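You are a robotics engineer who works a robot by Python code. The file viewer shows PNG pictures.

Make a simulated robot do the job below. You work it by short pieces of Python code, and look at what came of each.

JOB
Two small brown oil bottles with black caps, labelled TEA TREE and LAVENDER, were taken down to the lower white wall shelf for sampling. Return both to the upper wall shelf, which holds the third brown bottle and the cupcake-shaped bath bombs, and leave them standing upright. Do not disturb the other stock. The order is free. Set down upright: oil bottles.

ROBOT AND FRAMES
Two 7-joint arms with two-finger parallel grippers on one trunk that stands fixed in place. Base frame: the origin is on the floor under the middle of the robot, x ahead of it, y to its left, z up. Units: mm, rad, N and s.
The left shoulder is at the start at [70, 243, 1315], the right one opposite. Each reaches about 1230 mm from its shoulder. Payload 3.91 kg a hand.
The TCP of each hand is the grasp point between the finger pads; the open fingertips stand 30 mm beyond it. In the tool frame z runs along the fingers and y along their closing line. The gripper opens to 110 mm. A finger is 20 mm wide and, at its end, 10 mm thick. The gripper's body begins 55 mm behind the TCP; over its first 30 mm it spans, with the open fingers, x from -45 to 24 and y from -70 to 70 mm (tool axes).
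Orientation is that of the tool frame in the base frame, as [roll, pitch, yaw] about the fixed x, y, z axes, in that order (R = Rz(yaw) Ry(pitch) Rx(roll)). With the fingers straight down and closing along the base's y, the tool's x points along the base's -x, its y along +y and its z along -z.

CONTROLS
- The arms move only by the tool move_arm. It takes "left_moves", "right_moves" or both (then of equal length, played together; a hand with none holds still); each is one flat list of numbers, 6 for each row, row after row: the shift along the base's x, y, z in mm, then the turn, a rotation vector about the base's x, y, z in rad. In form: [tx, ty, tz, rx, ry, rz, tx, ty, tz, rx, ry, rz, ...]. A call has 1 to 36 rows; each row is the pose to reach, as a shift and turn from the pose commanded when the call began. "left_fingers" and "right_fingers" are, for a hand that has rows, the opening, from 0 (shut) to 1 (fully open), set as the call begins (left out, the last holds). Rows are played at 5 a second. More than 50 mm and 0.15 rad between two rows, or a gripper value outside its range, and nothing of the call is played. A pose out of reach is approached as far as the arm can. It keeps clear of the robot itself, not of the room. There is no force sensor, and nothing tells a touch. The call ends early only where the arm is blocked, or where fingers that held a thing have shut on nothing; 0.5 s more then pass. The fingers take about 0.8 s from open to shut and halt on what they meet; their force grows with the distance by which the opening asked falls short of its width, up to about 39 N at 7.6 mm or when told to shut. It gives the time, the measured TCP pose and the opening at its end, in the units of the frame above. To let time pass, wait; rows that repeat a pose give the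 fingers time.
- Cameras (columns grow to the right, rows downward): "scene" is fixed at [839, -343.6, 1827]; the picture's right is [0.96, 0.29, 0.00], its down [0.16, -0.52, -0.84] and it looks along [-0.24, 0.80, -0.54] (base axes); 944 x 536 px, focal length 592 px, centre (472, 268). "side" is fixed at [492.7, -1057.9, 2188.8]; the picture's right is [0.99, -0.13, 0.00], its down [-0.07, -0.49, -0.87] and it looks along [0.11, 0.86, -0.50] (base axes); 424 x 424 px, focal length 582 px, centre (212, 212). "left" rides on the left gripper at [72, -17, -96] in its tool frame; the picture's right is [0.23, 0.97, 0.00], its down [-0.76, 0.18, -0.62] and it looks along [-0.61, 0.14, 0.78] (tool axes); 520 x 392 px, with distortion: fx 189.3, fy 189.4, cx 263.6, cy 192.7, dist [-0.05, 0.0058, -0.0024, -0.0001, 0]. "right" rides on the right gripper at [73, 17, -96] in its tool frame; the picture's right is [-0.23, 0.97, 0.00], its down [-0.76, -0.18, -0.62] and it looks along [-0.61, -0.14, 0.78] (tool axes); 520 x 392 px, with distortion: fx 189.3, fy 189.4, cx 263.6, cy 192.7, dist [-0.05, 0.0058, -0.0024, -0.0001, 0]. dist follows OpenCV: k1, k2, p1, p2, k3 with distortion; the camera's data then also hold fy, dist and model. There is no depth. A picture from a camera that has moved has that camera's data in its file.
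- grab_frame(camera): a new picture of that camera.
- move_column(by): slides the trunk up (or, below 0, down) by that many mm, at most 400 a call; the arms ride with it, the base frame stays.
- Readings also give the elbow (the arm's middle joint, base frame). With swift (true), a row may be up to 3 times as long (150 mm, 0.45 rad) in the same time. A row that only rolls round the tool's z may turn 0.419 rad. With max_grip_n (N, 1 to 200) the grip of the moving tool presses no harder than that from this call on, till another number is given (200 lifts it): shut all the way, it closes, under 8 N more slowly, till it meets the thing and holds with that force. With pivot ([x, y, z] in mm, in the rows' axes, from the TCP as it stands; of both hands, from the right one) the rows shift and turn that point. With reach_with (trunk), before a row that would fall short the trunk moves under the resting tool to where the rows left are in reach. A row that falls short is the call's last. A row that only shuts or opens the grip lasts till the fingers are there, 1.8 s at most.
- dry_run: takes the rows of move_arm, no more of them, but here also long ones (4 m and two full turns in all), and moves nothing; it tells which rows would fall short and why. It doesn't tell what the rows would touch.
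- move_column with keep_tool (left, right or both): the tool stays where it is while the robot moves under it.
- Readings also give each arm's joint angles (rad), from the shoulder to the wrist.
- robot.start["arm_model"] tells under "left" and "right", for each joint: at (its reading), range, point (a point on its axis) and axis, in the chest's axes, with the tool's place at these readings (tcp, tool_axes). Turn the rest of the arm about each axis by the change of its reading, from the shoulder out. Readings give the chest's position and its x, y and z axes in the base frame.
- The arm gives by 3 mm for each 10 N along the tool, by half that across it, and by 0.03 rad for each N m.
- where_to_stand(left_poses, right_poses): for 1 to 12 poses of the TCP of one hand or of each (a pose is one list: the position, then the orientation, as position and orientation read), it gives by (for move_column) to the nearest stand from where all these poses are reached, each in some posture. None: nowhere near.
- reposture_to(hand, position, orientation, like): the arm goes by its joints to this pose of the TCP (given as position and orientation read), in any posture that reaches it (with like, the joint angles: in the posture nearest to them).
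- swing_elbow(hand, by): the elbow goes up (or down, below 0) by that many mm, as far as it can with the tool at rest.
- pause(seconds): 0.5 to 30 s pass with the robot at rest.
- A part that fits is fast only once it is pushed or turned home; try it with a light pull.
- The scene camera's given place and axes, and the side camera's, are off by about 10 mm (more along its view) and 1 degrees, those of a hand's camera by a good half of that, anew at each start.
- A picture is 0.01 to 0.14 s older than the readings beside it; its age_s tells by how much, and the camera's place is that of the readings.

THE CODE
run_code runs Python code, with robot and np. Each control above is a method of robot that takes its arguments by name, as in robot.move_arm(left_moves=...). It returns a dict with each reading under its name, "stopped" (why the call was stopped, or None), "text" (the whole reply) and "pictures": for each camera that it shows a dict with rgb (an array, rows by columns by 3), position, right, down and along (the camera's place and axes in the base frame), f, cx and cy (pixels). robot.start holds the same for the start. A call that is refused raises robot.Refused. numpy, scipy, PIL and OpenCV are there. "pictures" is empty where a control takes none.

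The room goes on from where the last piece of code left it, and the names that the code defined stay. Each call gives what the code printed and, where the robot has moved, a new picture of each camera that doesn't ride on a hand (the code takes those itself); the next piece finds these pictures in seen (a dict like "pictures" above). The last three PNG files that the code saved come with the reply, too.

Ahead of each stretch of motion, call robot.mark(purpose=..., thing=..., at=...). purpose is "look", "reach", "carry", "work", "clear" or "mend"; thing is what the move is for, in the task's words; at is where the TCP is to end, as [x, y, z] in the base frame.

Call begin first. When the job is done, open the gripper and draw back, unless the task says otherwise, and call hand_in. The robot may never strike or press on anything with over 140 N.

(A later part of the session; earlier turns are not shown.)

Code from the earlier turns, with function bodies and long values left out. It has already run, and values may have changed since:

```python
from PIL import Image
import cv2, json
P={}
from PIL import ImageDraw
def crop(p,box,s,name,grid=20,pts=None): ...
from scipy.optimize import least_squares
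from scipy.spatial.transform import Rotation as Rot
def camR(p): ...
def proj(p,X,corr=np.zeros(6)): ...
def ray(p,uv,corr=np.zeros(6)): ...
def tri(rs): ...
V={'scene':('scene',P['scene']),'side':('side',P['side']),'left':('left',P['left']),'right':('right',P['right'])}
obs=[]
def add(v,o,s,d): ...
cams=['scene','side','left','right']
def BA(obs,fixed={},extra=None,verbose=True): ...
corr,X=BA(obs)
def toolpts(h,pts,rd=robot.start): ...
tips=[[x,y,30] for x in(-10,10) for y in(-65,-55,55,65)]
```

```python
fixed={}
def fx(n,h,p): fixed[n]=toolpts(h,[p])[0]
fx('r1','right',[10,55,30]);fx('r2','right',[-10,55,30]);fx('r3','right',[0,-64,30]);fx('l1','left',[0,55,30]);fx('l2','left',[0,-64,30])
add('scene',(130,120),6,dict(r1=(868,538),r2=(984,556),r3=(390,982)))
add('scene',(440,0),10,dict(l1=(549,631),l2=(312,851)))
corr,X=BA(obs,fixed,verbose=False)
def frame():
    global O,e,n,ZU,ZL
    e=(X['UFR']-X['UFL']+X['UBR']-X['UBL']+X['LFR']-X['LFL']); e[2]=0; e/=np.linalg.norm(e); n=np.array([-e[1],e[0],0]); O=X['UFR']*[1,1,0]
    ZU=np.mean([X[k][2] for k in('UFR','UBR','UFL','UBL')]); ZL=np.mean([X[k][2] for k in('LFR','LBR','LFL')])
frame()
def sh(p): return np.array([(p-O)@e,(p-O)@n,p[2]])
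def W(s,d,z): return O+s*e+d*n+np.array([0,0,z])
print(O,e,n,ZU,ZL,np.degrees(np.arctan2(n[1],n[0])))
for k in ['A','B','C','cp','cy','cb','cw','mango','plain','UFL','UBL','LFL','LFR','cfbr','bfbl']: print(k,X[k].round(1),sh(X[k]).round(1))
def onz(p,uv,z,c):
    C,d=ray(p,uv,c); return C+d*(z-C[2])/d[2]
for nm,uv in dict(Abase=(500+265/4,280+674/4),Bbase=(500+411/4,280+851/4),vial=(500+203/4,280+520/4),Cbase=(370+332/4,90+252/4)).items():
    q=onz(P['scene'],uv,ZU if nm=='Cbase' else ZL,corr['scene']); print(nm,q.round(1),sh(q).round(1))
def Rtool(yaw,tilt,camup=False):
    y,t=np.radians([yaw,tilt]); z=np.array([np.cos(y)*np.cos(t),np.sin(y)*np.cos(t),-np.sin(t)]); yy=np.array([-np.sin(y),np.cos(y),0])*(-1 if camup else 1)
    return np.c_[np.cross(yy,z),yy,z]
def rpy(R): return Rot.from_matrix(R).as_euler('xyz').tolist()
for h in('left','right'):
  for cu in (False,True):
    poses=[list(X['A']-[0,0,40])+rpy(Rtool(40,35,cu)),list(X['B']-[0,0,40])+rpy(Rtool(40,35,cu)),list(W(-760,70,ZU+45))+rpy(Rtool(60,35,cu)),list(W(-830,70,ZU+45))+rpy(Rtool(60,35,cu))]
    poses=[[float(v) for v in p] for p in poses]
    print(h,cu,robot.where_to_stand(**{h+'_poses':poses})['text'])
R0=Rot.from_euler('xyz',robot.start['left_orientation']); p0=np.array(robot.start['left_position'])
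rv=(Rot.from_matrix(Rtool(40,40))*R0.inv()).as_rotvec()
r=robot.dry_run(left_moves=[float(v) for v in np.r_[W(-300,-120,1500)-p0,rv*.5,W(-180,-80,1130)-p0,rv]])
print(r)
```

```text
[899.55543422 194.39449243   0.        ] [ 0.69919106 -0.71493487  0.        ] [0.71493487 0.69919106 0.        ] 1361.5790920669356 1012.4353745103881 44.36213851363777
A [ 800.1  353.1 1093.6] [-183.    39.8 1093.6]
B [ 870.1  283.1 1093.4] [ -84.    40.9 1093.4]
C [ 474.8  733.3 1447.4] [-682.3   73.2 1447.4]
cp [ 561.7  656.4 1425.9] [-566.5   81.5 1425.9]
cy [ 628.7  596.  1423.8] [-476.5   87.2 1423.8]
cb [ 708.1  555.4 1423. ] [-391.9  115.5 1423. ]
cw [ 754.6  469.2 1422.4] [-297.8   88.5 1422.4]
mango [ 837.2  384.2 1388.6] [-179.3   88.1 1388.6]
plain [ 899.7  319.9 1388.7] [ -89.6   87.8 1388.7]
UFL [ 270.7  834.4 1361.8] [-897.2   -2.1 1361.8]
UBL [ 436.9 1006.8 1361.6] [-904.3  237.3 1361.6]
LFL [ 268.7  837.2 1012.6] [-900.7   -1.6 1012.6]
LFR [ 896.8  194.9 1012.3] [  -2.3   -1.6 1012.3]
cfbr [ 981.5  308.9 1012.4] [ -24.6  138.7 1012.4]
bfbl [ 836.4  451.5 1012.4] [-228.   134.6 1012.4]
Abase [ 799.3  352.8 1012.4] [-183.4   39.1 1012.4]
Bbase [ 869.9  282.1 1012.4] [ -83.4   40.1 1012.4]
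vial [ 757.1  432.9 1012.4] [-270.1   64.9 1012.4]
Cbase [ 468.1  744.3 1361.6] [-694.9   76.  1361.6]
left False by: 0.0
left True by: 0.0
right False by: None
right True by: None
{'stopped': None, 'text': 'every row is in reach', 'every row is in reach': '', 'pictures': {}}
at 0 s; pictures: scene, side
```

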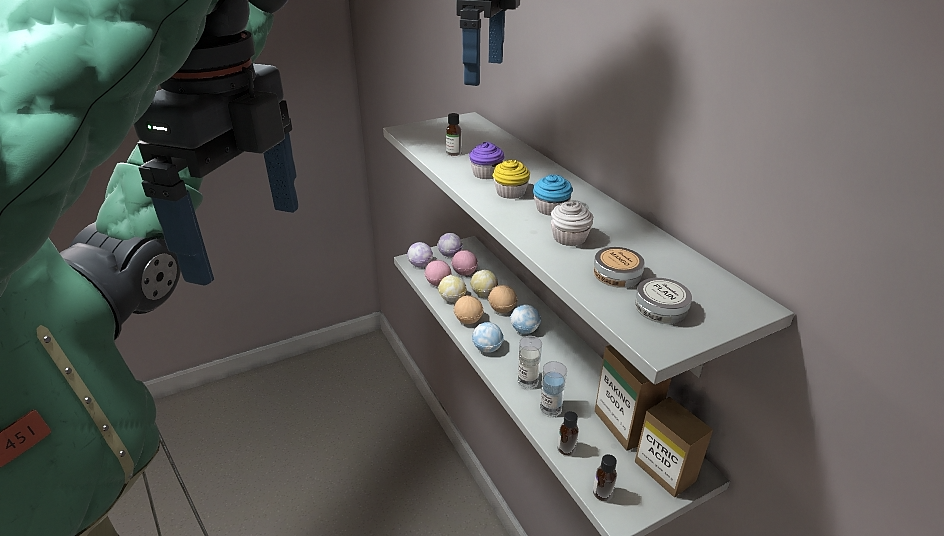

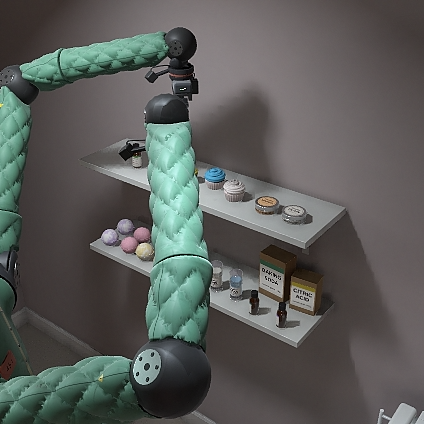

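```python
AM=robot.start['arm_model']
last=robot.start
def fk(h,q,rd=None):
    rd=rd or last
    m=AM[h]; R=np.eye(3); t=np.zeros(3); pts=[];axs=[]
    for i in range(7):
        p=np.array(m['point'][i]);a=np.array(m['axis'][i]);a=a/np.linalg.norm(a)
        pts.append(R@p+t);axs.append(R@a)
        Ri=cv2.Rodrigues(a*(q[i]-m['at'][i]))[0]
        t=t+R@(p-Ri@p);R=R@Ri
    C=np.array(rd['chest axes']).T;c=np.array(rd['chest position'])
    return C@(R@np.array(m['tcp'])+t)+c, C@R@np.array(m['tool_axes']).T, np.array(pts)@C.T+c, np.array(axs)@C.T
for h in('left','right'):
    p,R,pts,ax=fk(h,last[h+'_joint angles']);print(p.round(1),R.round(3),pts.round(0))
def jac(h,q):
    p,R,pts,ax=fk(h,q); return p,R,pts,np.r_[np.cross(ax,p-pts).T/1000,ax.T]
def ikstep(h,q,pt,Rt,it=20):
    q=np.array(q,float); rg=np.array(AM[h]['range'])
    for _ in range(it):
        p,R,pts,J=jac(h,q); er=np.r_[(pt-p)/1000,Rot.from_matrix(Rt@R.T).as_rotvec()]
        if np.linalg.norm(er)<1e-4: break
        dq=J.T@np.linalg.solve(J@J.T+1e-4*np.eye(6),er); dq*=min(1,.3/np.abs(dq).max())
        q=np.clip(q+dq,rg[:,0],rg[:,1])
    return q,np.linalg.norm(er)
def boxd(p,lo,hi): return np.linalg.norm(np.maximum(np.maximum(np.array(lo)-p,p-np.array(hi)),0))
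def clear(pts):
    S=[pts[1]+(pts[3]-pts[1])*t for t in np.linspace(0,1,12)]+[pts[3]+(pts[4]-pts[3])*t for t in np.linspace(0,1,6)]+[pts[4]+(pts[5]-pts[4])*t for t in np.linspace(0,1,12)]
    return min(min(boxd(sh(p),[-900,0,ZU-20],[0,240,ZU]),boxd(sh(p),[-720,45,ZU],[-50,240,ZU+85]),boxd(sh(p),[-900,0,ZL-20],[0,240,ZL+65])) for p in S)
def family(h,pt,Rt,N=150):
    rg=np.array(AM[h]['range']); out=[]; rs=np.random.RandomState(0)
    for i in range(N):
        q,er=ikstep(h,rs.uniform(rg[:,0],rg[:,1]),pt,Rt,60)
        if er<1e-3:
            pts=fk(h,q)[2]; u=pts[5]-pts[1];u/=np.linalg.norm(u); up=np.array([0,0,1])-u*u[2];up/=np.linalg.norm(up); lf=np.cross(up,u)
            sw=np.degrees(np.arctan2((pts[3]-pts[1])@lf,(pts[3]-pts[1])@up))
            out.append((sw,q,pts[3],clear(pts)))
    out.sort(key=lambda o:o[0]); return out
for nm,pt,Rt in [('A',W(-183,33,ZL+45),Rtool(40,40)),('P',W(-800,60,ZU+45),Rtool(50,40))]:
    print(nm); l=-999
    for sw,q,el,cl in family('left',pt,Rt,300):
        if q[5]<0 and sw-l>6: print(round(sw),q.round(2),el.round(0),round(cl)); l=sw
```

```text
[ 598.6  474.6 1641.5] [[-1.    -0.001  0.008]
 [-0.001  1.     0.002]
 [-0.008  0.002 -1.   ]] [[  71.  156. 1315.]
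 [  71.  242. 1315.]
 [  81.  361. 1426.]
 [ 140.  624. 1693.]
 [ 289.  594. 1755.]
 [ 597.  474. 1832.]
 [ 598.  474. 1777.]]
[ 532.4   -4.2 1619.4] [[-1.     0.001  0.007]
 [ 0.001  1.     0.003]
 [-0.007  0.003 -1.   ]] [[  71. -156. 1315.]
 [  71. -243. 1315.]
 [ 197. -313. 1388.]
 [ 499. -447. 1577.]
 [ 530. -312. 1665.]
 [ 531.   -5. 1809.]
 [ 531.   -5. 1754.]]
A
-178 [ 0.41 -0.03  0.04  1.99 -0.53 -1.63  0.4 ] [321. 230. 835.] 151
-168 [ 0.43 -0.16  0.14  1.99 -0.61 -1.55  0.28] [325. 160. 844.] 152
-158 [ 0.45 -0.3   0.25  1.99 -0.69 -1.46  0.16] [331.  91. 865.] 152
-150 [ 0.49 -0.4   0.34  1.99 -0.74 -1.38  0.07] [337.  43. 888.] 152
41 [-0.98  2.57  0.46  1.99  0.86 -1.15  2.33] [ 473.  523. 1546.] 77
49 [ 2.1   0.67 -2.57  1.99  0.82 -1.23  2.25] [ 464.  562. 1508.] 60
56 [ 2.01  0.76 -2.43  1.99  0.78 -1.32  2.17] [ 453.  596. 1464.] 40
66 [ 1.87  0.85 -2.23  1.99  0.72 -1.42  2.06] [ 440.  629. 1405.] 27
73 [ 1.74  0.9  -2.06  1.99  0.67 -1.48  1.98] [ 429.  646. 1360.] 20
80 [ 1.59  0.94 -1.86  1.99  0.61 -1.55  1.89] [ 418.  658. 1310.] 37
87 [ 1.42  0.96 -1.66  1.99  0.55 -1.61  1.8 ] [ 407.  664. 1262.] 83
98 [ 1.15  0.95 -1.32  1.99  0.44 -1.69  1.65] [ 390.  660. 1182.] 105
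104 [ 1.01  0.92 -1.14  1.99  0.38 -1.73  1.56] [ 380.  651. 1139.] 81
112 [ 0.86  0.86 -0.94  1.99  0.29 -1.77  1.45] [ 369.  632. 1086.] 69
119 [ 0.75  0.8  -0.8   1.99  0.21 -1.79  1.35] [ 360.  612. 1044.] 78
126 [ 0.66  0.73 -0.66  1.99  0.13 -1.81  1.25] [ 351.  585. 1003.] 95
132 [ 0.59  0.65 -0.55  1.99  0.05 -1.82  1.14] [344. 555. 967.] 113
144 [ 0.5   0.5  -0.38  1.99 -0.1  -1.81  0.96] [333. 490. 911.] 130
153 [ 0.46  0.38 -0.27  1.99 -0.21 -1.79  0.82] [327. 435. 878.] 138
170 [ 0.42  0.15 -0.08  1.99 -0.4  -1.71  0.57] [321. 319. 841.] 147
P
-124 [ 1.32  0.3   0.98  2.18 -0.76 -2.01 -1.03] [ 568.  431. 1209.] 55
-113 [ 1.46  0.21  1.04  2.18 -0.88 -1.88 -1.16] [ 592.  387. 1277.] 61
-99 [ 1.65  0.11  1.14  2.18 -1.01 -1.69 -1.29] [ 601.  337. 1374.] 105
-93 [ 1.74  0.08  1.19  2.18 -1.06 -1.61 -1.34] [ 597.  318. 1419.] 136
-86 [ 1.83  0.04  1.25  2.18 -1.11 -1.51 -1.39] [ 588.  300. 1467.] 154
-79 [ 1.94  0.01  1.31  2.18 -1.15 -1.41 -1.44] [ 572.  284. 1517.] 160
-61 [ 2.19 -0.04  1.47  2.18 -1.24 -1.15 -1.55] [ 510.  260. 1632.] 167
-42 [ 2.48 -0.04  1.66  2.18 -1.32 -0.85 -1.65] [ 407.  259. 1740.] 167
-25 [ 2.73  0.    1.82  2.18 -1.37 -0.59 -1.74] [ 296.  281. 1807.] 167
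-8 [ 2.97  0.08  1.96  2.18 -1.39 -0.32 -1.86] [ 178.  322. 1841.] 167
53 [ 0.62  2.57 -0.87  2.18  1.37 -0.64  1.22] [-166.  561. 1685.] 167
62 [ 0.75  2.48 -0.86  2.18  1.34 -0.78  1.17] [-190.  598. 1631.] 167
69 [ 0.86  2.4  -0.86  2.18  1.31 -0.9   1.13] [-203.  627. 1581.] 167
82 [ 1.07  2.28 -0.9   2.18  1.26 -1.09  1.06] [-209.  670. 1495.] 167
99 [ 1.41  2.14 -1.02  2.18  1.18 -1.35  0.96] [-187.  715. 1376.] 167
111 [ 1.74  2.06 -1.19  2.18  1.1  -1.52  0.88] [-150.  737. 1293.] 167
119 [-1.15  1.12  1.8   2.18  1.04 -1.63  0.82] [-117.  745. 1241.] 167
125 [-0.92  1.14  1.65  2.18  0.99 -1.72  0.76] [ -86.  749. 1201.] 161
132 [-0.71  1.14  1.51  2.18  0.94 -1.81  0.71] [ -53.  749. 1167.] 151
138 [-0.47  1.13  1.36  2.18  0.87 -1.89  0.64] [ -14.  746. 1134.] 140
144 [ 2.87  2.04 -1.91  2.18  0.81 -1.96  0.57] [  25.  740. 1106.] 130
at 0 s; pictures: none, as the robot has not moved
```

```python
print('table corner',tri([ray(P['right'],(640/3,335/3),corr['right']),ray(P['left'],(207/3,103/3),corr['left'])]).round(0))
print('fridge corner',tri([ray(P['right'],(645/3,440/3),corr['right']),ray(P['left'],(220/3,243/3),corr['left'])]).round(0))
RG=Rtool(45,45)
pc=np.array(last['right_position']); Rc=Rot.from_euler('xyz',last['right_orientation']).as_matrix()
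rv=Rot.from_matrix(RG@Rc.T).as_rotvec()
way=[W(-183,-50,ZL+85),W(-183,33,ZL+47),W(-183,-70,ZL+100),W(-160,-80,ZU+70),W(-140,140,ZU+100),W(-140,161,ZU+47),W(-110,-80,ZU+100),W(-84,-60,ZL+90),W(-84,33,ZL+47),W(-84,-70,ZL+100),W(-70,-80,ZU+70),W(-60,150,ZU+100),W(-60,161,ZU+47)]
print(robot.dry_run(right_moves=[float(v) for w in way for v in np.r_[w-pc,rv]])['text'])
q=np.array(last['right_joint angles']); pp=pc
for i,w in enumerate(way):
    for t in np.linspace(0,1,15)[1:]:
        q,er=ikstep('right',q,pp+(w-pp)*t,Rot.from_rotvec(rv*t).as_matrix()@Rc if i==0 else RG)
    pp=w; pts=fk('right',q)[2]; print(sh(w).round(0),q.round(2),pts[3].round(0),round(clear(pts)),round(er,4))
crop(P['side'],(130,20,210,120),10,'a.png')
```

```text
table corner [ 652. -245.  863.]
fridge corner [ 824. -313.  827.]
every row is in reach
[-183.  -50. 1097.] [ 1.47  0.18 -1.62  1.75 -2.31  1.01 -2.15] [ 606. -303. 1260.] 215 0.0
[-183.   33. 1059.] [ 1.44  0.06 -1.64  1.5  -2.29  0.91 -2.24] [ 608. -236. 1240.] 154 0.0001
[-183.  -70. 1112.] [ 1.49  0.21 -1.61  1.81 -2.31  1.04 -2.13] [ 605. -318. 1269.] 225 0.0001
[-160.  -80. 1432.] [ 1.81  0.22 -1.36  1.72 -1.85  1.22 -2.34] [ 589. -327. 1448.] 285 0.0
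[-140.  140. 1462.] [ 1.82 -0.15 -1.35  0.97 -1.76  1.12 -2.74] [ 582. -126. 1451.] 154 0.0
[-140.  161. 1409.] [ 1.76 -0.17 -1.38  0.94 -1.79  1.07 -2.75] [ 586. -113. 1423.] 98 0.0
[-110.  -80. 1462.] [ 1.82  0.27 -1.34  1.66 -1.79  1.22 -2.44] [ 584. -350. 1454.] 299 0.0
[ -84.  -60. 1102.] [ 1.46  0.31 -1.58  1.73 -2.23  0.94 -2.31] [ 594. -371. 1255.] 221 0.0
[ -84.   33. 1059.] [ 1.42  0.15 -1.6   1.45 -2.2   0.85 -2.42] [ 605. -289. 1234.] 154 0.0001
[ -84.  -70. 1112.] [ 1.47  0.32 -1.58  1.76 -2.23  0.96 -2.31] [ 592. -379. 1261.] 225 0.0001
[ -70.  -80. 1432.] [ 1.79  0.32 -1.37  1.67 -1.79  1.17 -2.49] [ 582. -376. 1436.] 285 0.0
[ -60.  150. 1462.] [ 1.81 -0.13 -1.34  0.85 -1.7   1.1  -2.9 ] [ 586. -137. 1447.] 152 0.0
[ -60.  161. 1409.] [ 1.75 -0.13 -1.37  0.87 -1.73  1.06 -2.88] [ 592. -137. 1419.] 98 0.0
at 0 s; pictures: scene, side, a.png
```

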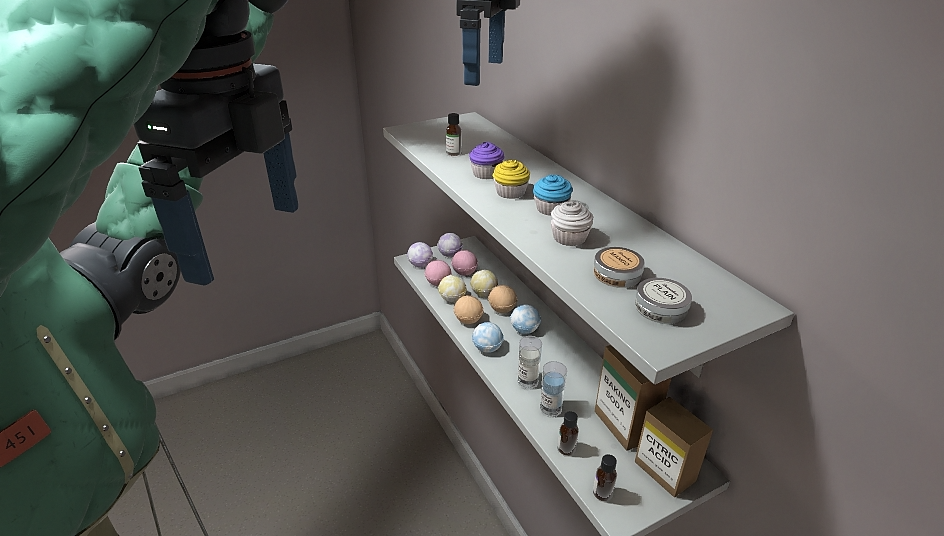

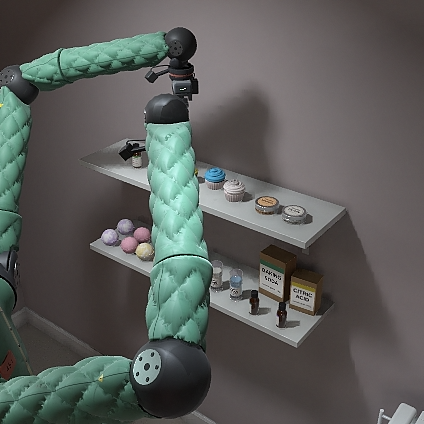

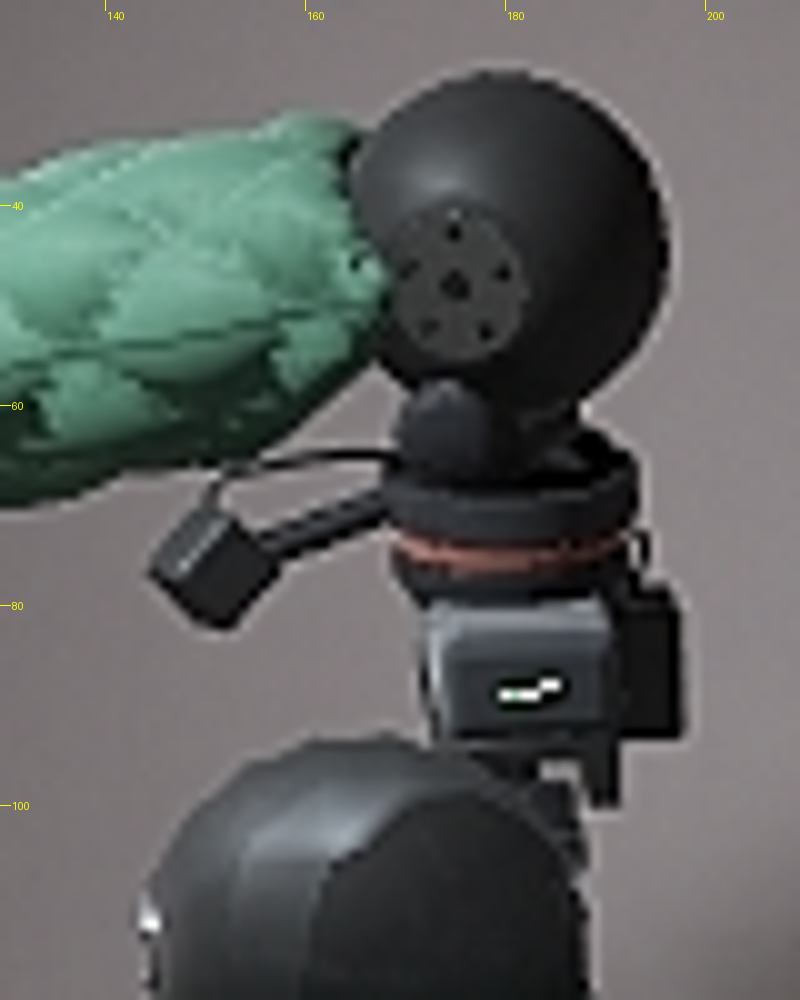

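```python
from scipy.interpolate import BSpline
RG=Rtool(50,45); fw=np.array([np.cos(np.radians(50)),np.sin(np.radians(50)),0]); UP=np.array([0,0,1.])
def plan(ctrl,Rt,N,p0=None,R0=None,endslow=1.0):
    p0=pc if p0 is None else p0; R0=Rc if R0 is None else R0
    c=np.array([p0]+list(ctrl)); k=min(2,len(c)-1)
    sp=BSpline(np.r_[[0]*k,np.linspace(0,1,len(c)-k+1),[1]*k],c,k)
    pts=sp(np.linspace(0,1,1500)); L=np.r_[0,np.cumsum(np.linalg.norm(np.diff(pts,axis=0),axis=1))]
    t=(np.arange(N)+.5)/N; v=np.sin(np.minimum(t/.25,1)*np.pi/2)*np.sin(np.minimum((1-t)/.35,1)*np.pi/2)**endslow
    f=np.cumsum(v)/v.sum()
    pp=np.array([np.interp(f*L[-1],L,pts[:,i]) for i in range(3)]).T
    rv=Rot.from_matrix(Rt@R0.T).as_rotvec()
    rows=np.c_[pp-p0,np.outer(f,rv)]
    d=np.diff(np.r_[np.zeros((1,6)),rows],axis=0)
    print('len',round(L[-1]),'max step',np.linalg.norm(d[:,:3],axis=1).max().round(1),np.linalg.norm(d[:,3:],axis=1).max().round(3))
    return rows
def play(rows,**kw):
    global pc,Rc,last
    r=robot.move_arm(right_moves=[float(v) for v in np.ravel(rows)],**kw)
    pc=pc+rows[-1][:3]; Rc=Rot.from_rotvec(rows[-1][3:]).as_matrix()@Rc; last=r
    print(r['text']); print('stopped',r['stopped'],'err',(np.array(r['right_position'])-pc).round(1))
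    return r
def snap(name,s=3,cam='right'):
    p=robot.grab_frame(camera=cam)['pictures'][cam]; V[name]=(cam,p)
    im=Image.fromarray(p['rgb']); im.resize((im.width*s,im.height*s),Image.BICUBIC).save(name+'.png'); return p
GA=X['A']*[1,1,0]+UP*(ZL+47)-fw*7
pre=GA-fw*75+UP*35
rows=plan([pre-fw*110+UP*110,pre],RG,19)
dr=robot.dry_run(right_moves=[float(v) for v in rows.ravel()])['text']; print(dr)
if dr.startswith('every'):
    robot.mark(purpose='reach',thing='TEA TREE oil bottle',at=[float(v) for v in GA])
    play(rows,right_fingers=0.58)
    snap('r1')
```

```text
len 631 max step 42.4 0.078
every row is in reach
time: 5.1
left_position: [610.1, 478.5, 1634.5]
left_orientation: [-3.141, -0.001, -3.142]
left_grip_width: 110.0
left_joint angles: [-0.094, 2.327, 0.489, 1.62, 2.36, -1.792, 0.374]
left_elbow: [134.3, 624.5, 1690.0]
right_position: [744.7, 289.7, 1096.0]
right_orientation: [-3.141, 0.785, -2.266]
right_grip_width: 63.1
right_joint angles: [1.564, 0.197, -1.709, 1.758, -2.234, 0.878, -2.185]
right_elbow: [606.7, -312.1, 1305.6]
right joints allow a turn about the tool's z of: [4.363, -2.269]
trunk travel left (down, up): [-760.0, 180.0]
chest position: [11.8, 5.2, 1313.1]
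chest axes: [[1.0, 0.0, -0.0085], [0.0, 1.0, -0.0038], [0.0085, 0.0038, 1.0]]
stopped None err [-2.7 -0.6  1.6]
at 5 s; pictures: scene, side, r1.png
```

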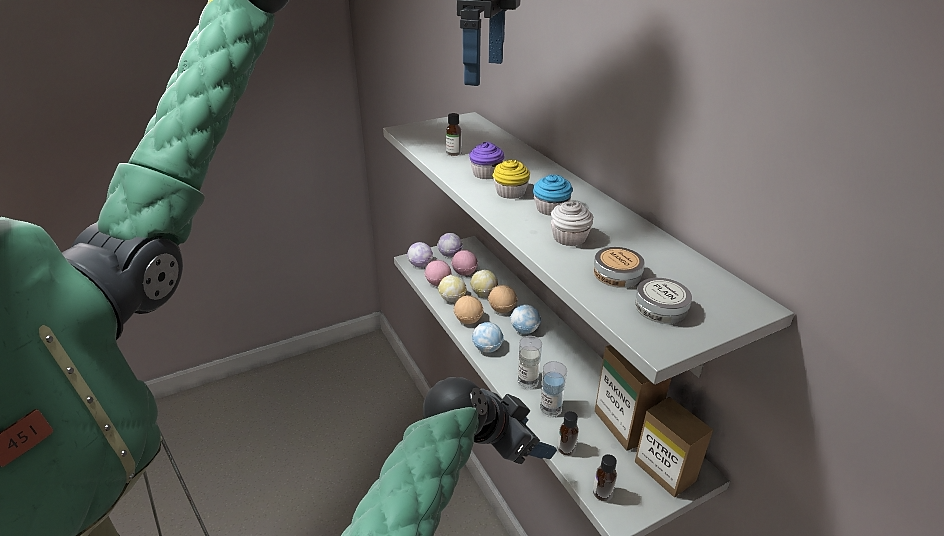

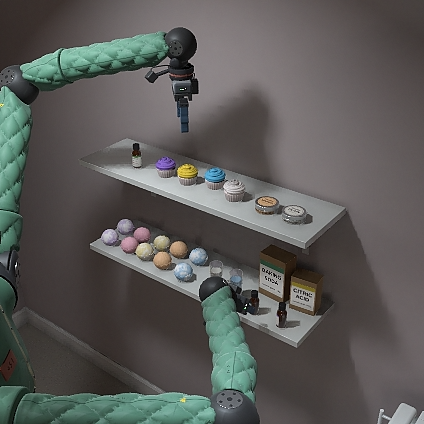

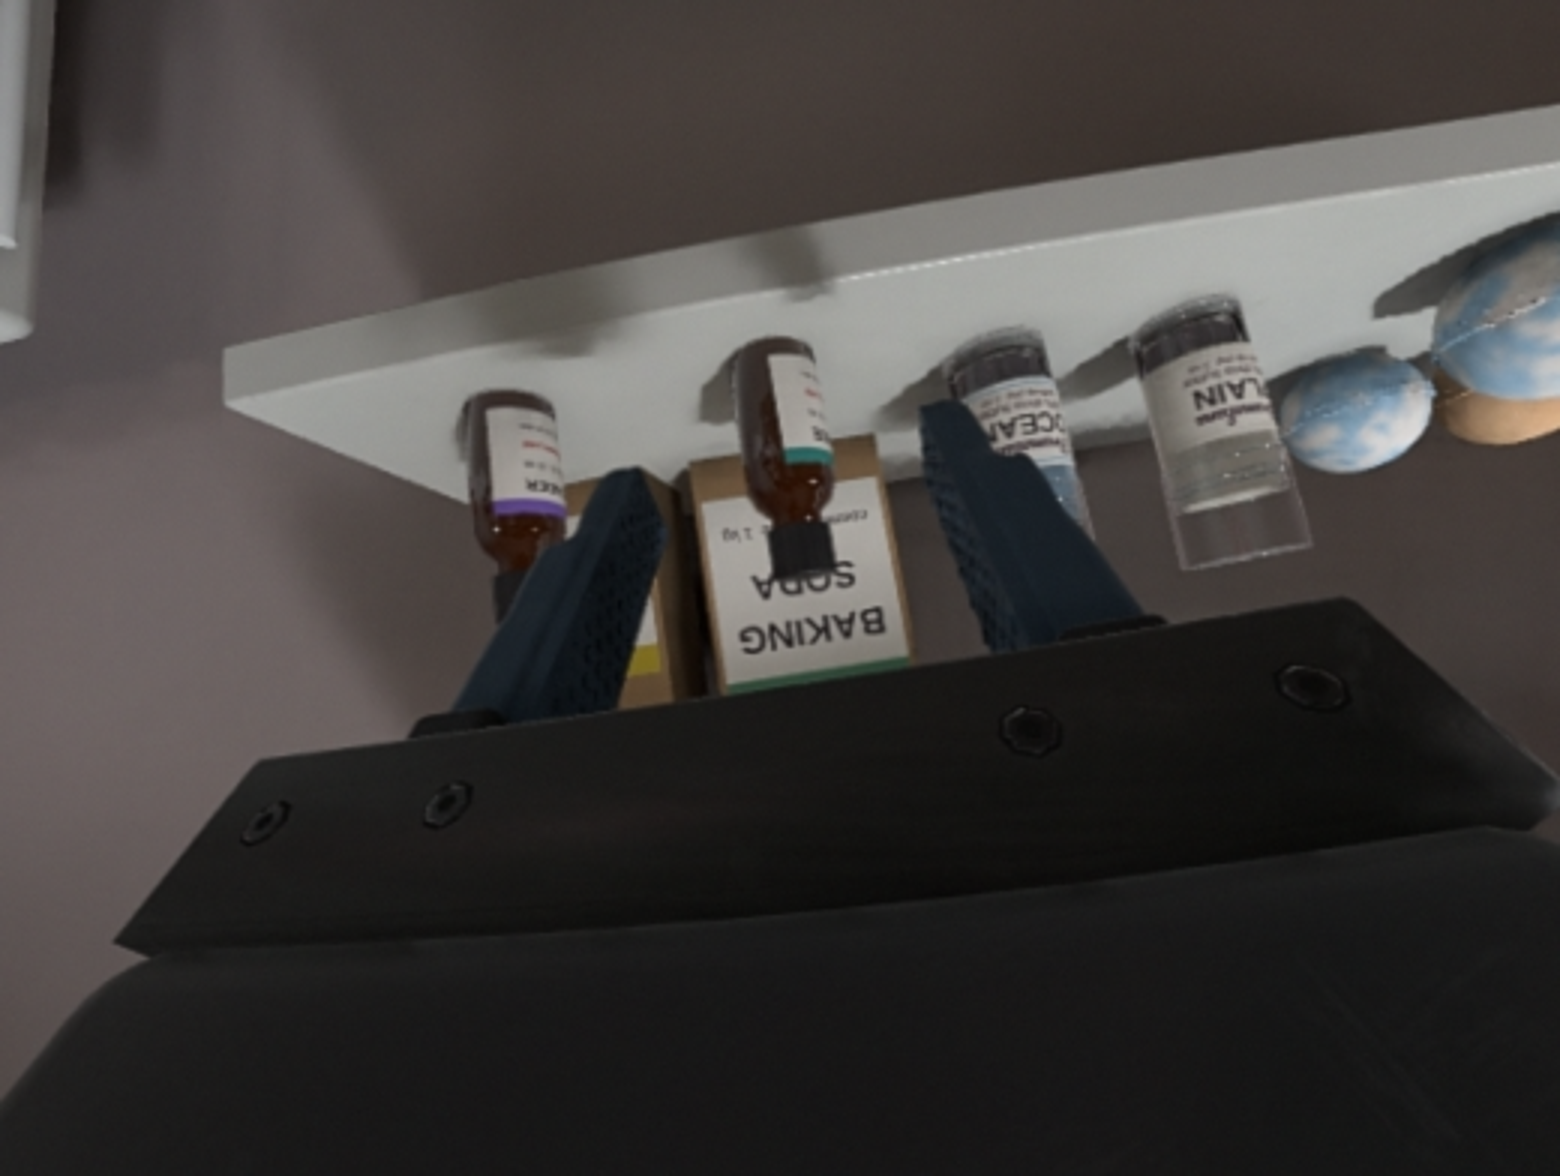

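```python
add('r1',(0,0),3,dict(A=(804,574),LFR=(224,403),bfbl=(873,434),bb=(1357,411)))
V['side1']=('side',seen['side']); V['scene1']=('scene',seen['scene'])
corr,X=BA(obs,fixed,verbose=True); frame(); print(ZU,ZL)
def cyl(c,r,z): 
    a=np.linspace(0,2*np.pi,16,endpoint=False); return np.c_[c[0]+r*np.cos(a),c[1]+r*np.sin(a),np.full(16,z)]
w=last['right_grip_width']/2
tp=toolpts('right',[[x,y,30] for x in(-10,10) for y in(-w,w)],last)
pts=np.r_[tp,cyl(X['A'],15,ZL),cyl(X['A'],10,X['A'][2]),cyl(X['A'],15,ZL+50),cyl(X['B'],15,ZL),cyl(X['B'],15,ZL+50),[W(s,0,ZL) for s in range(-400,1,25)]]
crop(V['r1'][1],(140,80,340,220),7,'a.png',pts=proj(V['r1'][1],pts,corr['right'])-.5)
crop(seen['scene'],(510,395,630,510),9,'b.png',pts=proj(seen['scene'],pts,corr['scene'])-.5)
crop(seen['side'],(120,90,220,190),9,'c.png',pts=proj(seen['side'],np.r_[toolpts('left',tips,last),[X['C']]],corr['side'])-.5)
```

```text
scene [  7.9  -5.3 -14.1] [-0.57 -0.3  -0.08]
side [ 0.3 -0.7 -8.9] [ 0.37 -0.23  0.41]
left [-1.3  0.1 -4.4] [-0.48  0.14  0.05]
right [2.7 4.1 5.3] [-0.05  0.16 -0.53]
A [ 802.2  350.  1091.4] [('scene', 0.9), ('side', 0.3), ('left', 1.4), ('right', 1.0), ('r1', 0.5)]
B [ 872.4  281.2 1091.4] [('scene', 0.0), ('side', 0.5), ('left', 0.7)]
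C [ 472.7  735.6 1443.6] [('scene', 0.2), ('left', 0.1)]
LBR [1068.4  363.3 1010.4] [('scene', 0.1), ('side', 0.2)]
LFL [ 268.3  829.8 1010.5] [('scene', 0.2), ('side', 0.3)]
LFR [ 900.   194.1 1010.3] [('side', 0.5), ('right', 0.9), ('r1', 0.2)]
UBL [ 434.7 1005.7 1357.6] [('scene', 0.1), ('side', 0.2)]
UBR [1070.7  365.2 1357.7] [('scene', 0.0), ('side', 0.0)]
UFL [ 268.2  833.2 1357.8] [('scene', 0.4), ('side', 0.4)]
UFR [ 902.7  197.8 1357.6] [('scene', 0.1), ('side', 0.3)]
bb [ 658.4  641.2 1040.2] [('scene', 1.1), ('right', 0.8), ('r1', 1.3)]
bfbl [ 837.9  449.1 1010.5] [('scene', 0.1), ('side', 0.4), ('r1', 0.2)]
bo [ 595.2  696.4 1041.2] [('scene', 0.1), ('right', 0.1)]
bpi [ 466.2  815.3 1041.1] [('scene', 0.2), ('side', 0.3)]
bpu [ 403.3  886.3 1041.3] [('scene', 0.3), ('side', 0.3)]
btfr [ 903.1  380.4 1165.7] [('scene', 0.0), ('side', 0.1)]
cb [ 708.4  555.4 1421.1] [('scene', 0.2), ('side', 0.6), ('left', 0.2)]
cfbr [ 984.3  307.  1010.4] [('scene', 0.1), ('side', 0.1)]
cp [ 560.8  657.3 1423. ] [('scene', 0.6), ('left', 0.5)]
ctfl [ 916.1  347.2 1143.7] [('scene', 0.2), ('side', 0.4)]
ctfr [ 983.5  307.2 1133. ] [('scene', 0.2), ('side', 0.4)]
cw [ 755.3  468.7 1421.1] [('scene', 0.8), ('side', 0.6), ('left', 1.4)]
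cy [ 628.5  596.3 1421.6] [('scene', 0.5), ('left', 0.5)]
fb [ 599.8  559.3 1041.6] [('scene', 0.5), ('left', 0.4), ('right', 0.2)]
fo [ 532.9  636.1 1041.3] [('scene', 0.0), ('left', 0.4), ('right', 0.4)]
fpi [ 418.6  752.9 1041.5] [('scene', 0.6), ('side', 0.3), ('left', 0.4)]
fpu [ 345.9  819.3 1041.1] [('scene', 0.2), ('side', 0.2)]
fy [ 472.4  701.9 1041.2] [('scene', 0.1), ('side', 0.2), ('left', 0.1)]
mango [ 838.7  383.3 1388. ] [('scene', 0.3), ('side', 0.5), ('left', 0.3)]
plain [ 901.6  319.  1388.3] [('scene', 0.1), ('side', 0.5), ('left', 0.3)]
r1 [ 533.8   54.3 1584.9] [('scene', 0.6)]
r2 [ 553.8   54.3 1584.9] [('scene', 0.7)]
r3 [ 543.5  -64.7 1584.9] [('scene', 1.1)]
l1 [ 610.1  533.4 1604.8] [('scene', 1.0)]
l2 [ 610.1  414.4 1604.6] [('scene', 0.6)]
1357.6487335090928 1010.4033647360324
at 5 s; pictures: a.png, b.png, c.png
```

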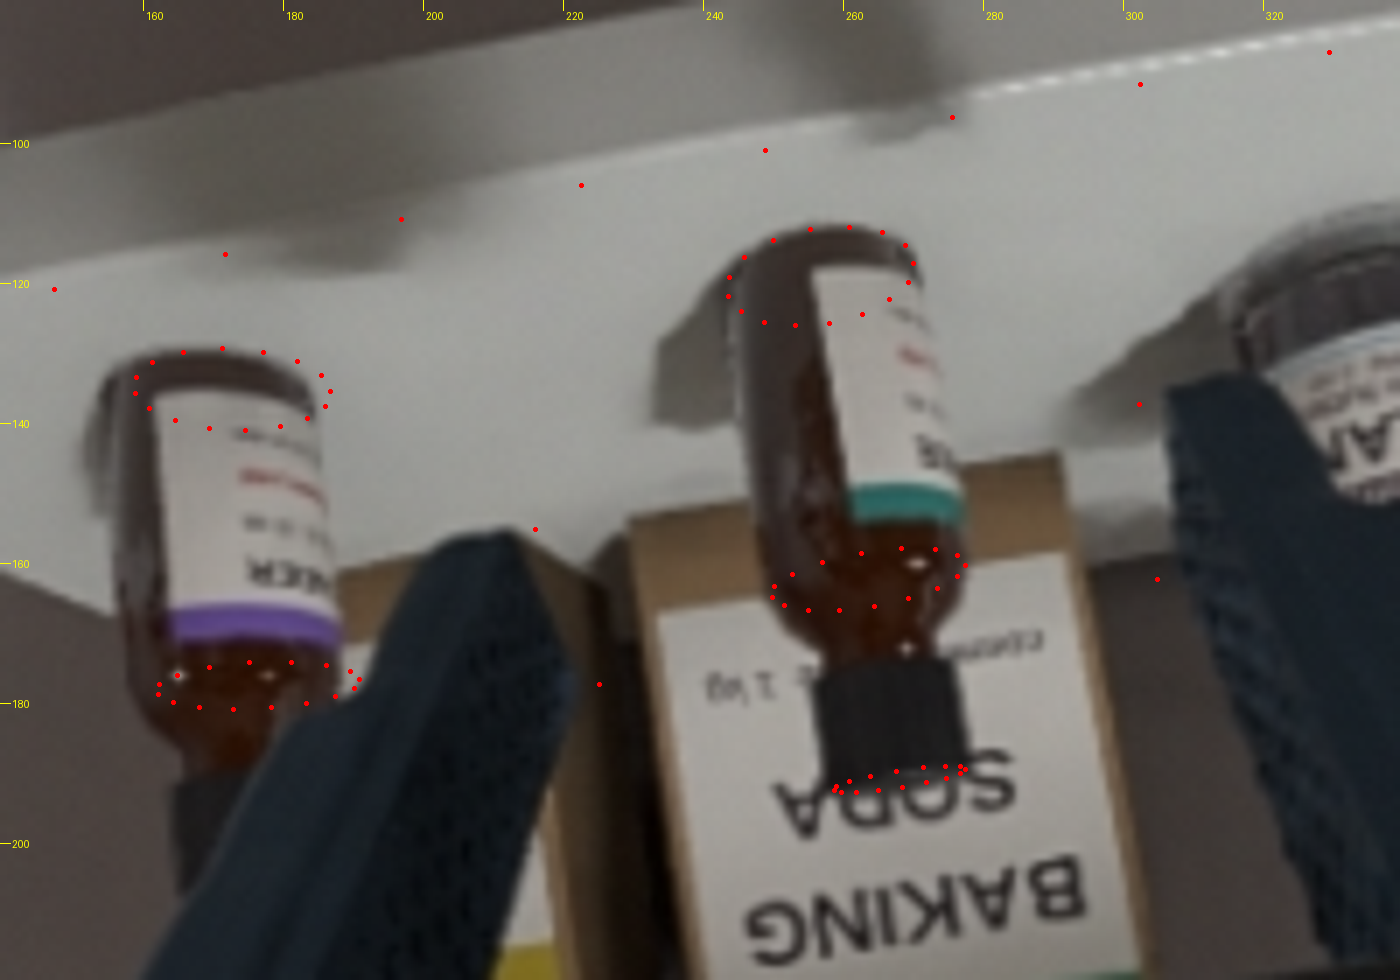

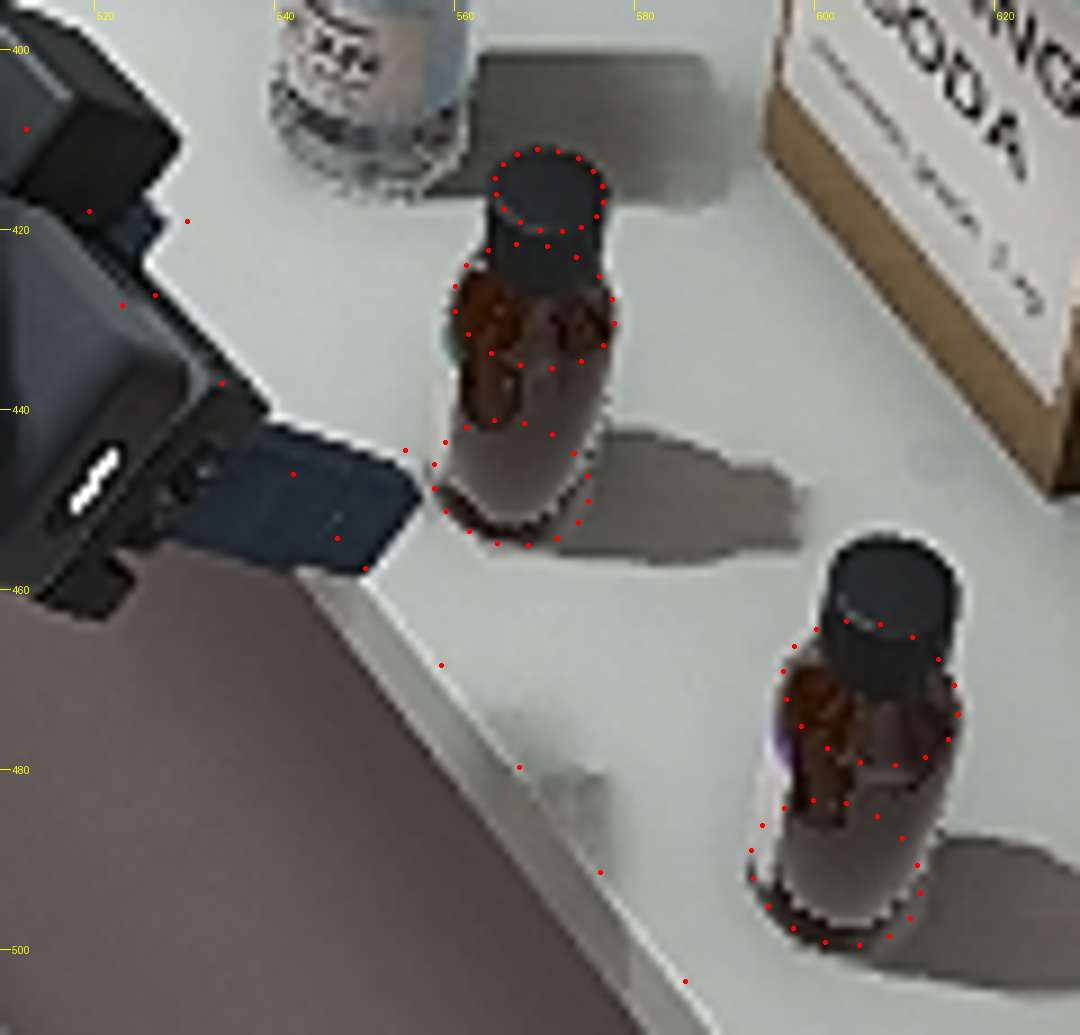

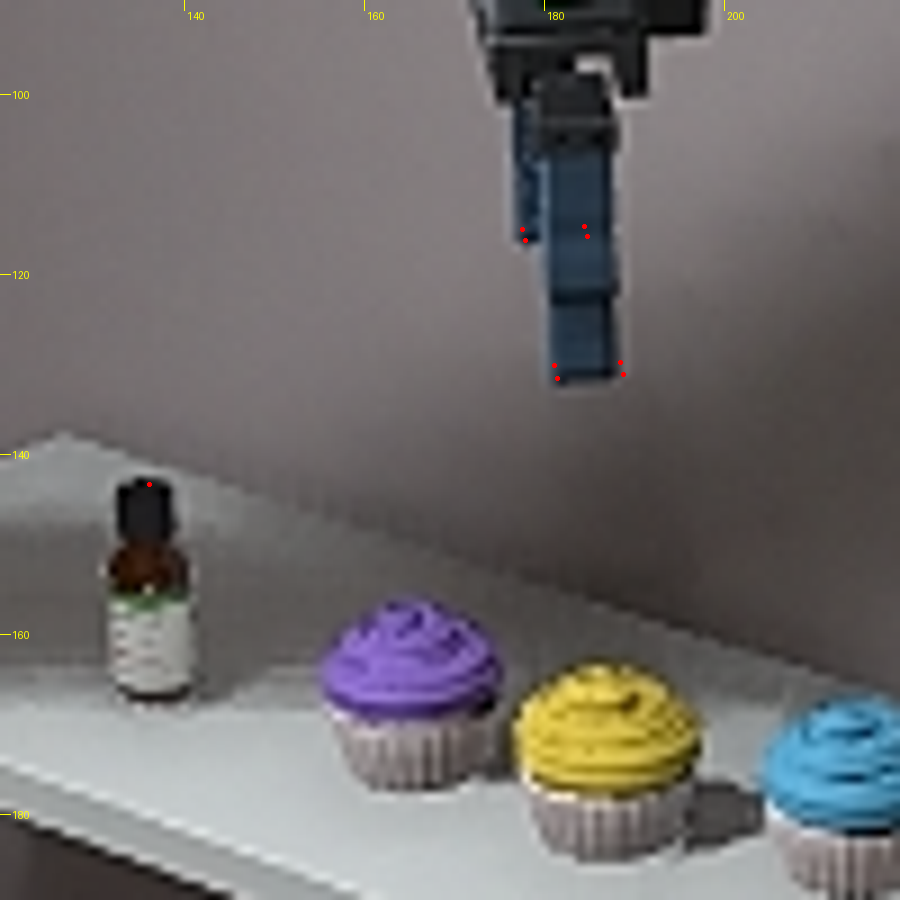

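```python
def fx2(nm,h,p,rd): fixed[nm]=toolpts(h,[p],rd)[0]
fx2('m1','right',[10,-w-1.5,30],last);fx2('m2','right',[-10,-w-1.5,30],last);fx2('m3','right',[10,w+1.5,30],last);fx2('m4','right',[-10,w+1.5,30],last)
add('r1',(140,80),7,dict(m1=(510,529),m2=(575,678),m3=(1167,388),m4=(1177,570)))
fx2('s1','right',[10,-w-8,30],last);fx2('s2','right',[-10,-w-8,30],last)
add('scene1',(510,395),9,dict(s1=(368,582),s2=(424,490)))
fx2('l3','left',[0,-64,30],last); add('side1',(120,90),9,dict(l3=(586,380),C=(145,484)))
add('r1',(140,80),7,dict(Ab=(824,274),Bb=(212,391)))
add('scene1',(510,395),9,dict(Ab=(510,484),Bb=(836,878)))
def extra(c,X):
    return np.r_[(X['A']-X['Ab'])[:2]/.5,(X['B']-X['Bb'])[:2]/.5,X['Ab'][2]-X['LFR'][2],X['Bb'][2]-X['LFR'][2]]
corr,X=BA(obs,fixed,extra,verbose=True); frame(); print(ZU,ZL,ZU-ZL)
```

```text
scene [  6.1  -5.  -12.9] [-0.5  -0.16 -0.14]
side [ 0.1 -1.7 -5.7] [ 0.38 -0.2   0.44]
left [-1.2  0.1 -5.6] [-0.62  0.14  0.18]
right [2.  4.2 9.5] [-0.05  0.49 -0.5 ]
A [ 802.6  351.4 1091.8] [('scene', 1.0), ('side', 0.5), ('left', 1.3), ('right', 0.8), ('r1', 0.9)]
Ab [ 802.5  351.4 1010.8] [('r1', 0.3), ('scene1', 0.1)]
B [ 872.9  281.1 1092.7] [('scene', 0.4), ('side', 0.5), ('left', 0.8)]
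Bb [ 873.   280.9 1011.3] [('r1', 0.4), ('scene1', 0.1)]
C [ 472.8  737.4 1443.9] [('scene', 0.1), ('left', 0.1), ('side1', 0.2)]
LBR [1069.   364.8 1011. ] [('scene', 0.1), ('side', 0.2)]
LFL [ 269.9  831.8 1011.1] [('scene', 0.2), ('side', 0.4)]
LFR [ 901.   198.  1010.9] [('side', 0.9), ('right', 1.0), ('r1', 0.2)]
UBL [ 436.4 1004.8 1359.1] [('scene', 0.1), ('side', 0.2)]
UBR [1070.3  364.7 1359.2] [('scene', 0.0), ('side', 0.0)]
UFL [ 270.4  832.1 1359.3] [('scene', 0.3), ('side', 0.3)]
UFR [ 902.3  197.2 1359.1] [('scene', 0.1), ('side', 0.2)]
bb [ 659.4  643.3 1040.6] [('scene', 1.1), ('right', 0.8), ('r1', 1.4)]
bfbl [ 838.7  450.7 1011.1] [('scene', 0.1), ('side', 0.4), ('r1', 0.2)]
bo [ 596.1  698.5 1041.7] [('scene', 0.1), ('right', 0.1)]
bpi [ 467.5  817.3 1041.7] [('scene', 0.2), ('side', 0.2)]
bpu [ 404.7  888.4 1041.8] [('scene', 0.3), ('side', 0.4)]
btfr [ 903.4  380.8 1167. ] [('scene', 0.0), ('side', 0.1)]
cb [ 708.8  555.8 1422. ] [('scene', 0.2), ('side', 0.8), ('left', 0.2)]
cfbr [ 984.8  308.5 1011. ] [('scene', 0.1), ('side', 0.1)]
cp [ 561.2  658.4 1423.5] [('scene', 0.6), ('left', 0.5)]
ctfl [ 916.4  347.7 1145.1] [('scene', 0.2), ('side', 0.4)]
ctfr [ 983.6  307.8 1134.3] [('scene', 0.2), ('side', 0.4)]
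cw [ 755.6  468.8 1422. ] [('scene', 0.9), ('side', 0.6), ('left', 1.4)]
cy [ 628.9  597.  1422.2] [('scene', 0.6), ('left', 0.5)]
fb [ 600.9  560.8 1042.2] [('scene', 0.6), ('left', 0.4), ('right', 0.3)]
fo [ 534.   637.6 1041.9] [('scene', 0.1), ('left', 0.4), ('right', 0.4)]
fpi [ 419.8  754.8 1042. ] [('scene', 0.6), ('side', 0.2), ('left', 0.4)]
fpu [ 347.4  821.2 1041.6] [('scene', 0.2), ('side', 0.2)]
fy [ 473.6  703.7 1041.8] [('scene', 0.1), ('side', 0.2), ('left', 0.1)]
mango [ 838.7  383.2 1389.1] [('scene', 0.3), ('side', 0.5), ('left', 0.3)]
plain [ 901.4  318.8 1389.5] [('scene', 0.2), ('side', 0.4), ('left', 0.3)]
r1 [ 533.8   54.3 1584.9] [('scene', 0.6)]
r2 [ 553.8   54.3 1584.9] [('scene', 0.6)]
r3 [ 543.5  -64.7 1584.9] [('scene', 0.9)]
l1 [ 610.1  533.4 1604.8] [('scene', 0.6)]
l2 [ 610.1  414.4 1604.6] [('scene', 0.4)]
m1 [ 779.1  279.4 1067.7] [('r1', 0.8)]
m2 [ 788.2  290.2 1081.9] [('r1', 0.8)]
m3 [ 728.4  321.7 1067.7] [('r1', 0.6)]
m4 [ 737.5  332.6 1081.8] [('r1', 0.2)]
s1 [ 784.1  275.2 1067.7] [('scene1', 0.9)]
s2 [ 793.2  286.1 1081.9] [('scene1', 0.7)]
l3 [ 610.   414.5 1604.5] [('side1', 0.3)]
1359.1954202152383 1010.983149546897 348.21227066834126
at 5 s; pictures: none, as the robot has not moved
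```

```python
def sync():
    global pc
    r=robot.grab_frame(camera='right'); pc=np.array(r.get('right_position',last['right_position'])); print('now',pc)
sync()
GA=X['Ab']*[1,1,0]+UP*(ZL+44)-fw*7
robot.mark(purpose='reach',thing='TEA TREE oil bottle',at=[float(v) for v in GA])
play(plan([GA-fw*35+UP*10,GA],RG,6))
er=np.array(last['right_position'])-GA
if last['stopped'] is None and np.linalg.norm(er)<5:
    snap('r2a'); rdA0=last
    play(np.zeros((1,6)),right_fingers=0.0,max_grip_n=20)
rdA=last
snap('r2')
```

```text
now [ 744.7  289.7 1096. ]
len 88 max step 18.5 0.0
time: 6.7
left_position: [612.1, 480.2, 1632.4]
left_orientation: [-3.141, -0.001, -3.142]
left_grip_width: 110.0
left_joint angles: [-0.093, 2.327, 0.49, 1.62, 2.36, -1.792, 0.375]
left_elbow: [139.0, 622.3, 1694.0]
right_position: [799.6, 346.9, 1053.9]
right_orientation: [-3.141, 0.784, -2.268]
right_grip_width: 63.1
right_joint angles: [1.518, 0.075, -1.73, 1.525, -2.203, 0.792, -2.276]
right_elbow: [609.0, -248.9, 1281.9]
right joints allow a turn about the tool's z of: [4.014, -2.269]
trunk travel left (down, up): [-760.0, 180.0]
chest position: [11.6, 6.4, 1313.4]
chest axes: [[1.0, -0.0002, -0.0088], [0.0001, 1.0, -0.0048], [0.0088, 0.0048, 0.9999]]
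stopped None err [ 1.6  0.8 -1.1]
time: 8.4
left_position: [611.8, 479.7, 1632.7]
left_orientation: [-3.141, -0.001, -3.142]
left_grip_width: 110.0
left_joint angles: [-0.093, 2.327, 0.49, 1.62, 2.36, -1.792, 0.375]
left_elbow: [139.0, 622.3, 1694.0]
right_position: [800.3, 345.8, 1054.6]
right_orientation: [-3.137, 0.784, -2.263]
right_grip_width: 31.2
right_joint angles: [1.52, 0.075, -1.731, 1.525, -2.201, 0.792, -2.278]
right_elbow: [612.9, -247.8, 1281.3]
right joints allow a turn about the tool's z of: [4.014, -2.269]
trunk travel left (down, up): [-760.0, 180.0]
chest position: [10.9, 5.6, 1313.8]
chest axes: [[1.0, 0.0, -0.0086], [0.0, 1.0, -0.0043], [0.0086, 0.0043, 1.0]]
stopped None err [ 2.3 -0.3 -0.4]
at 8 s; pictures: scene, side, r2a.png, r2.png
```

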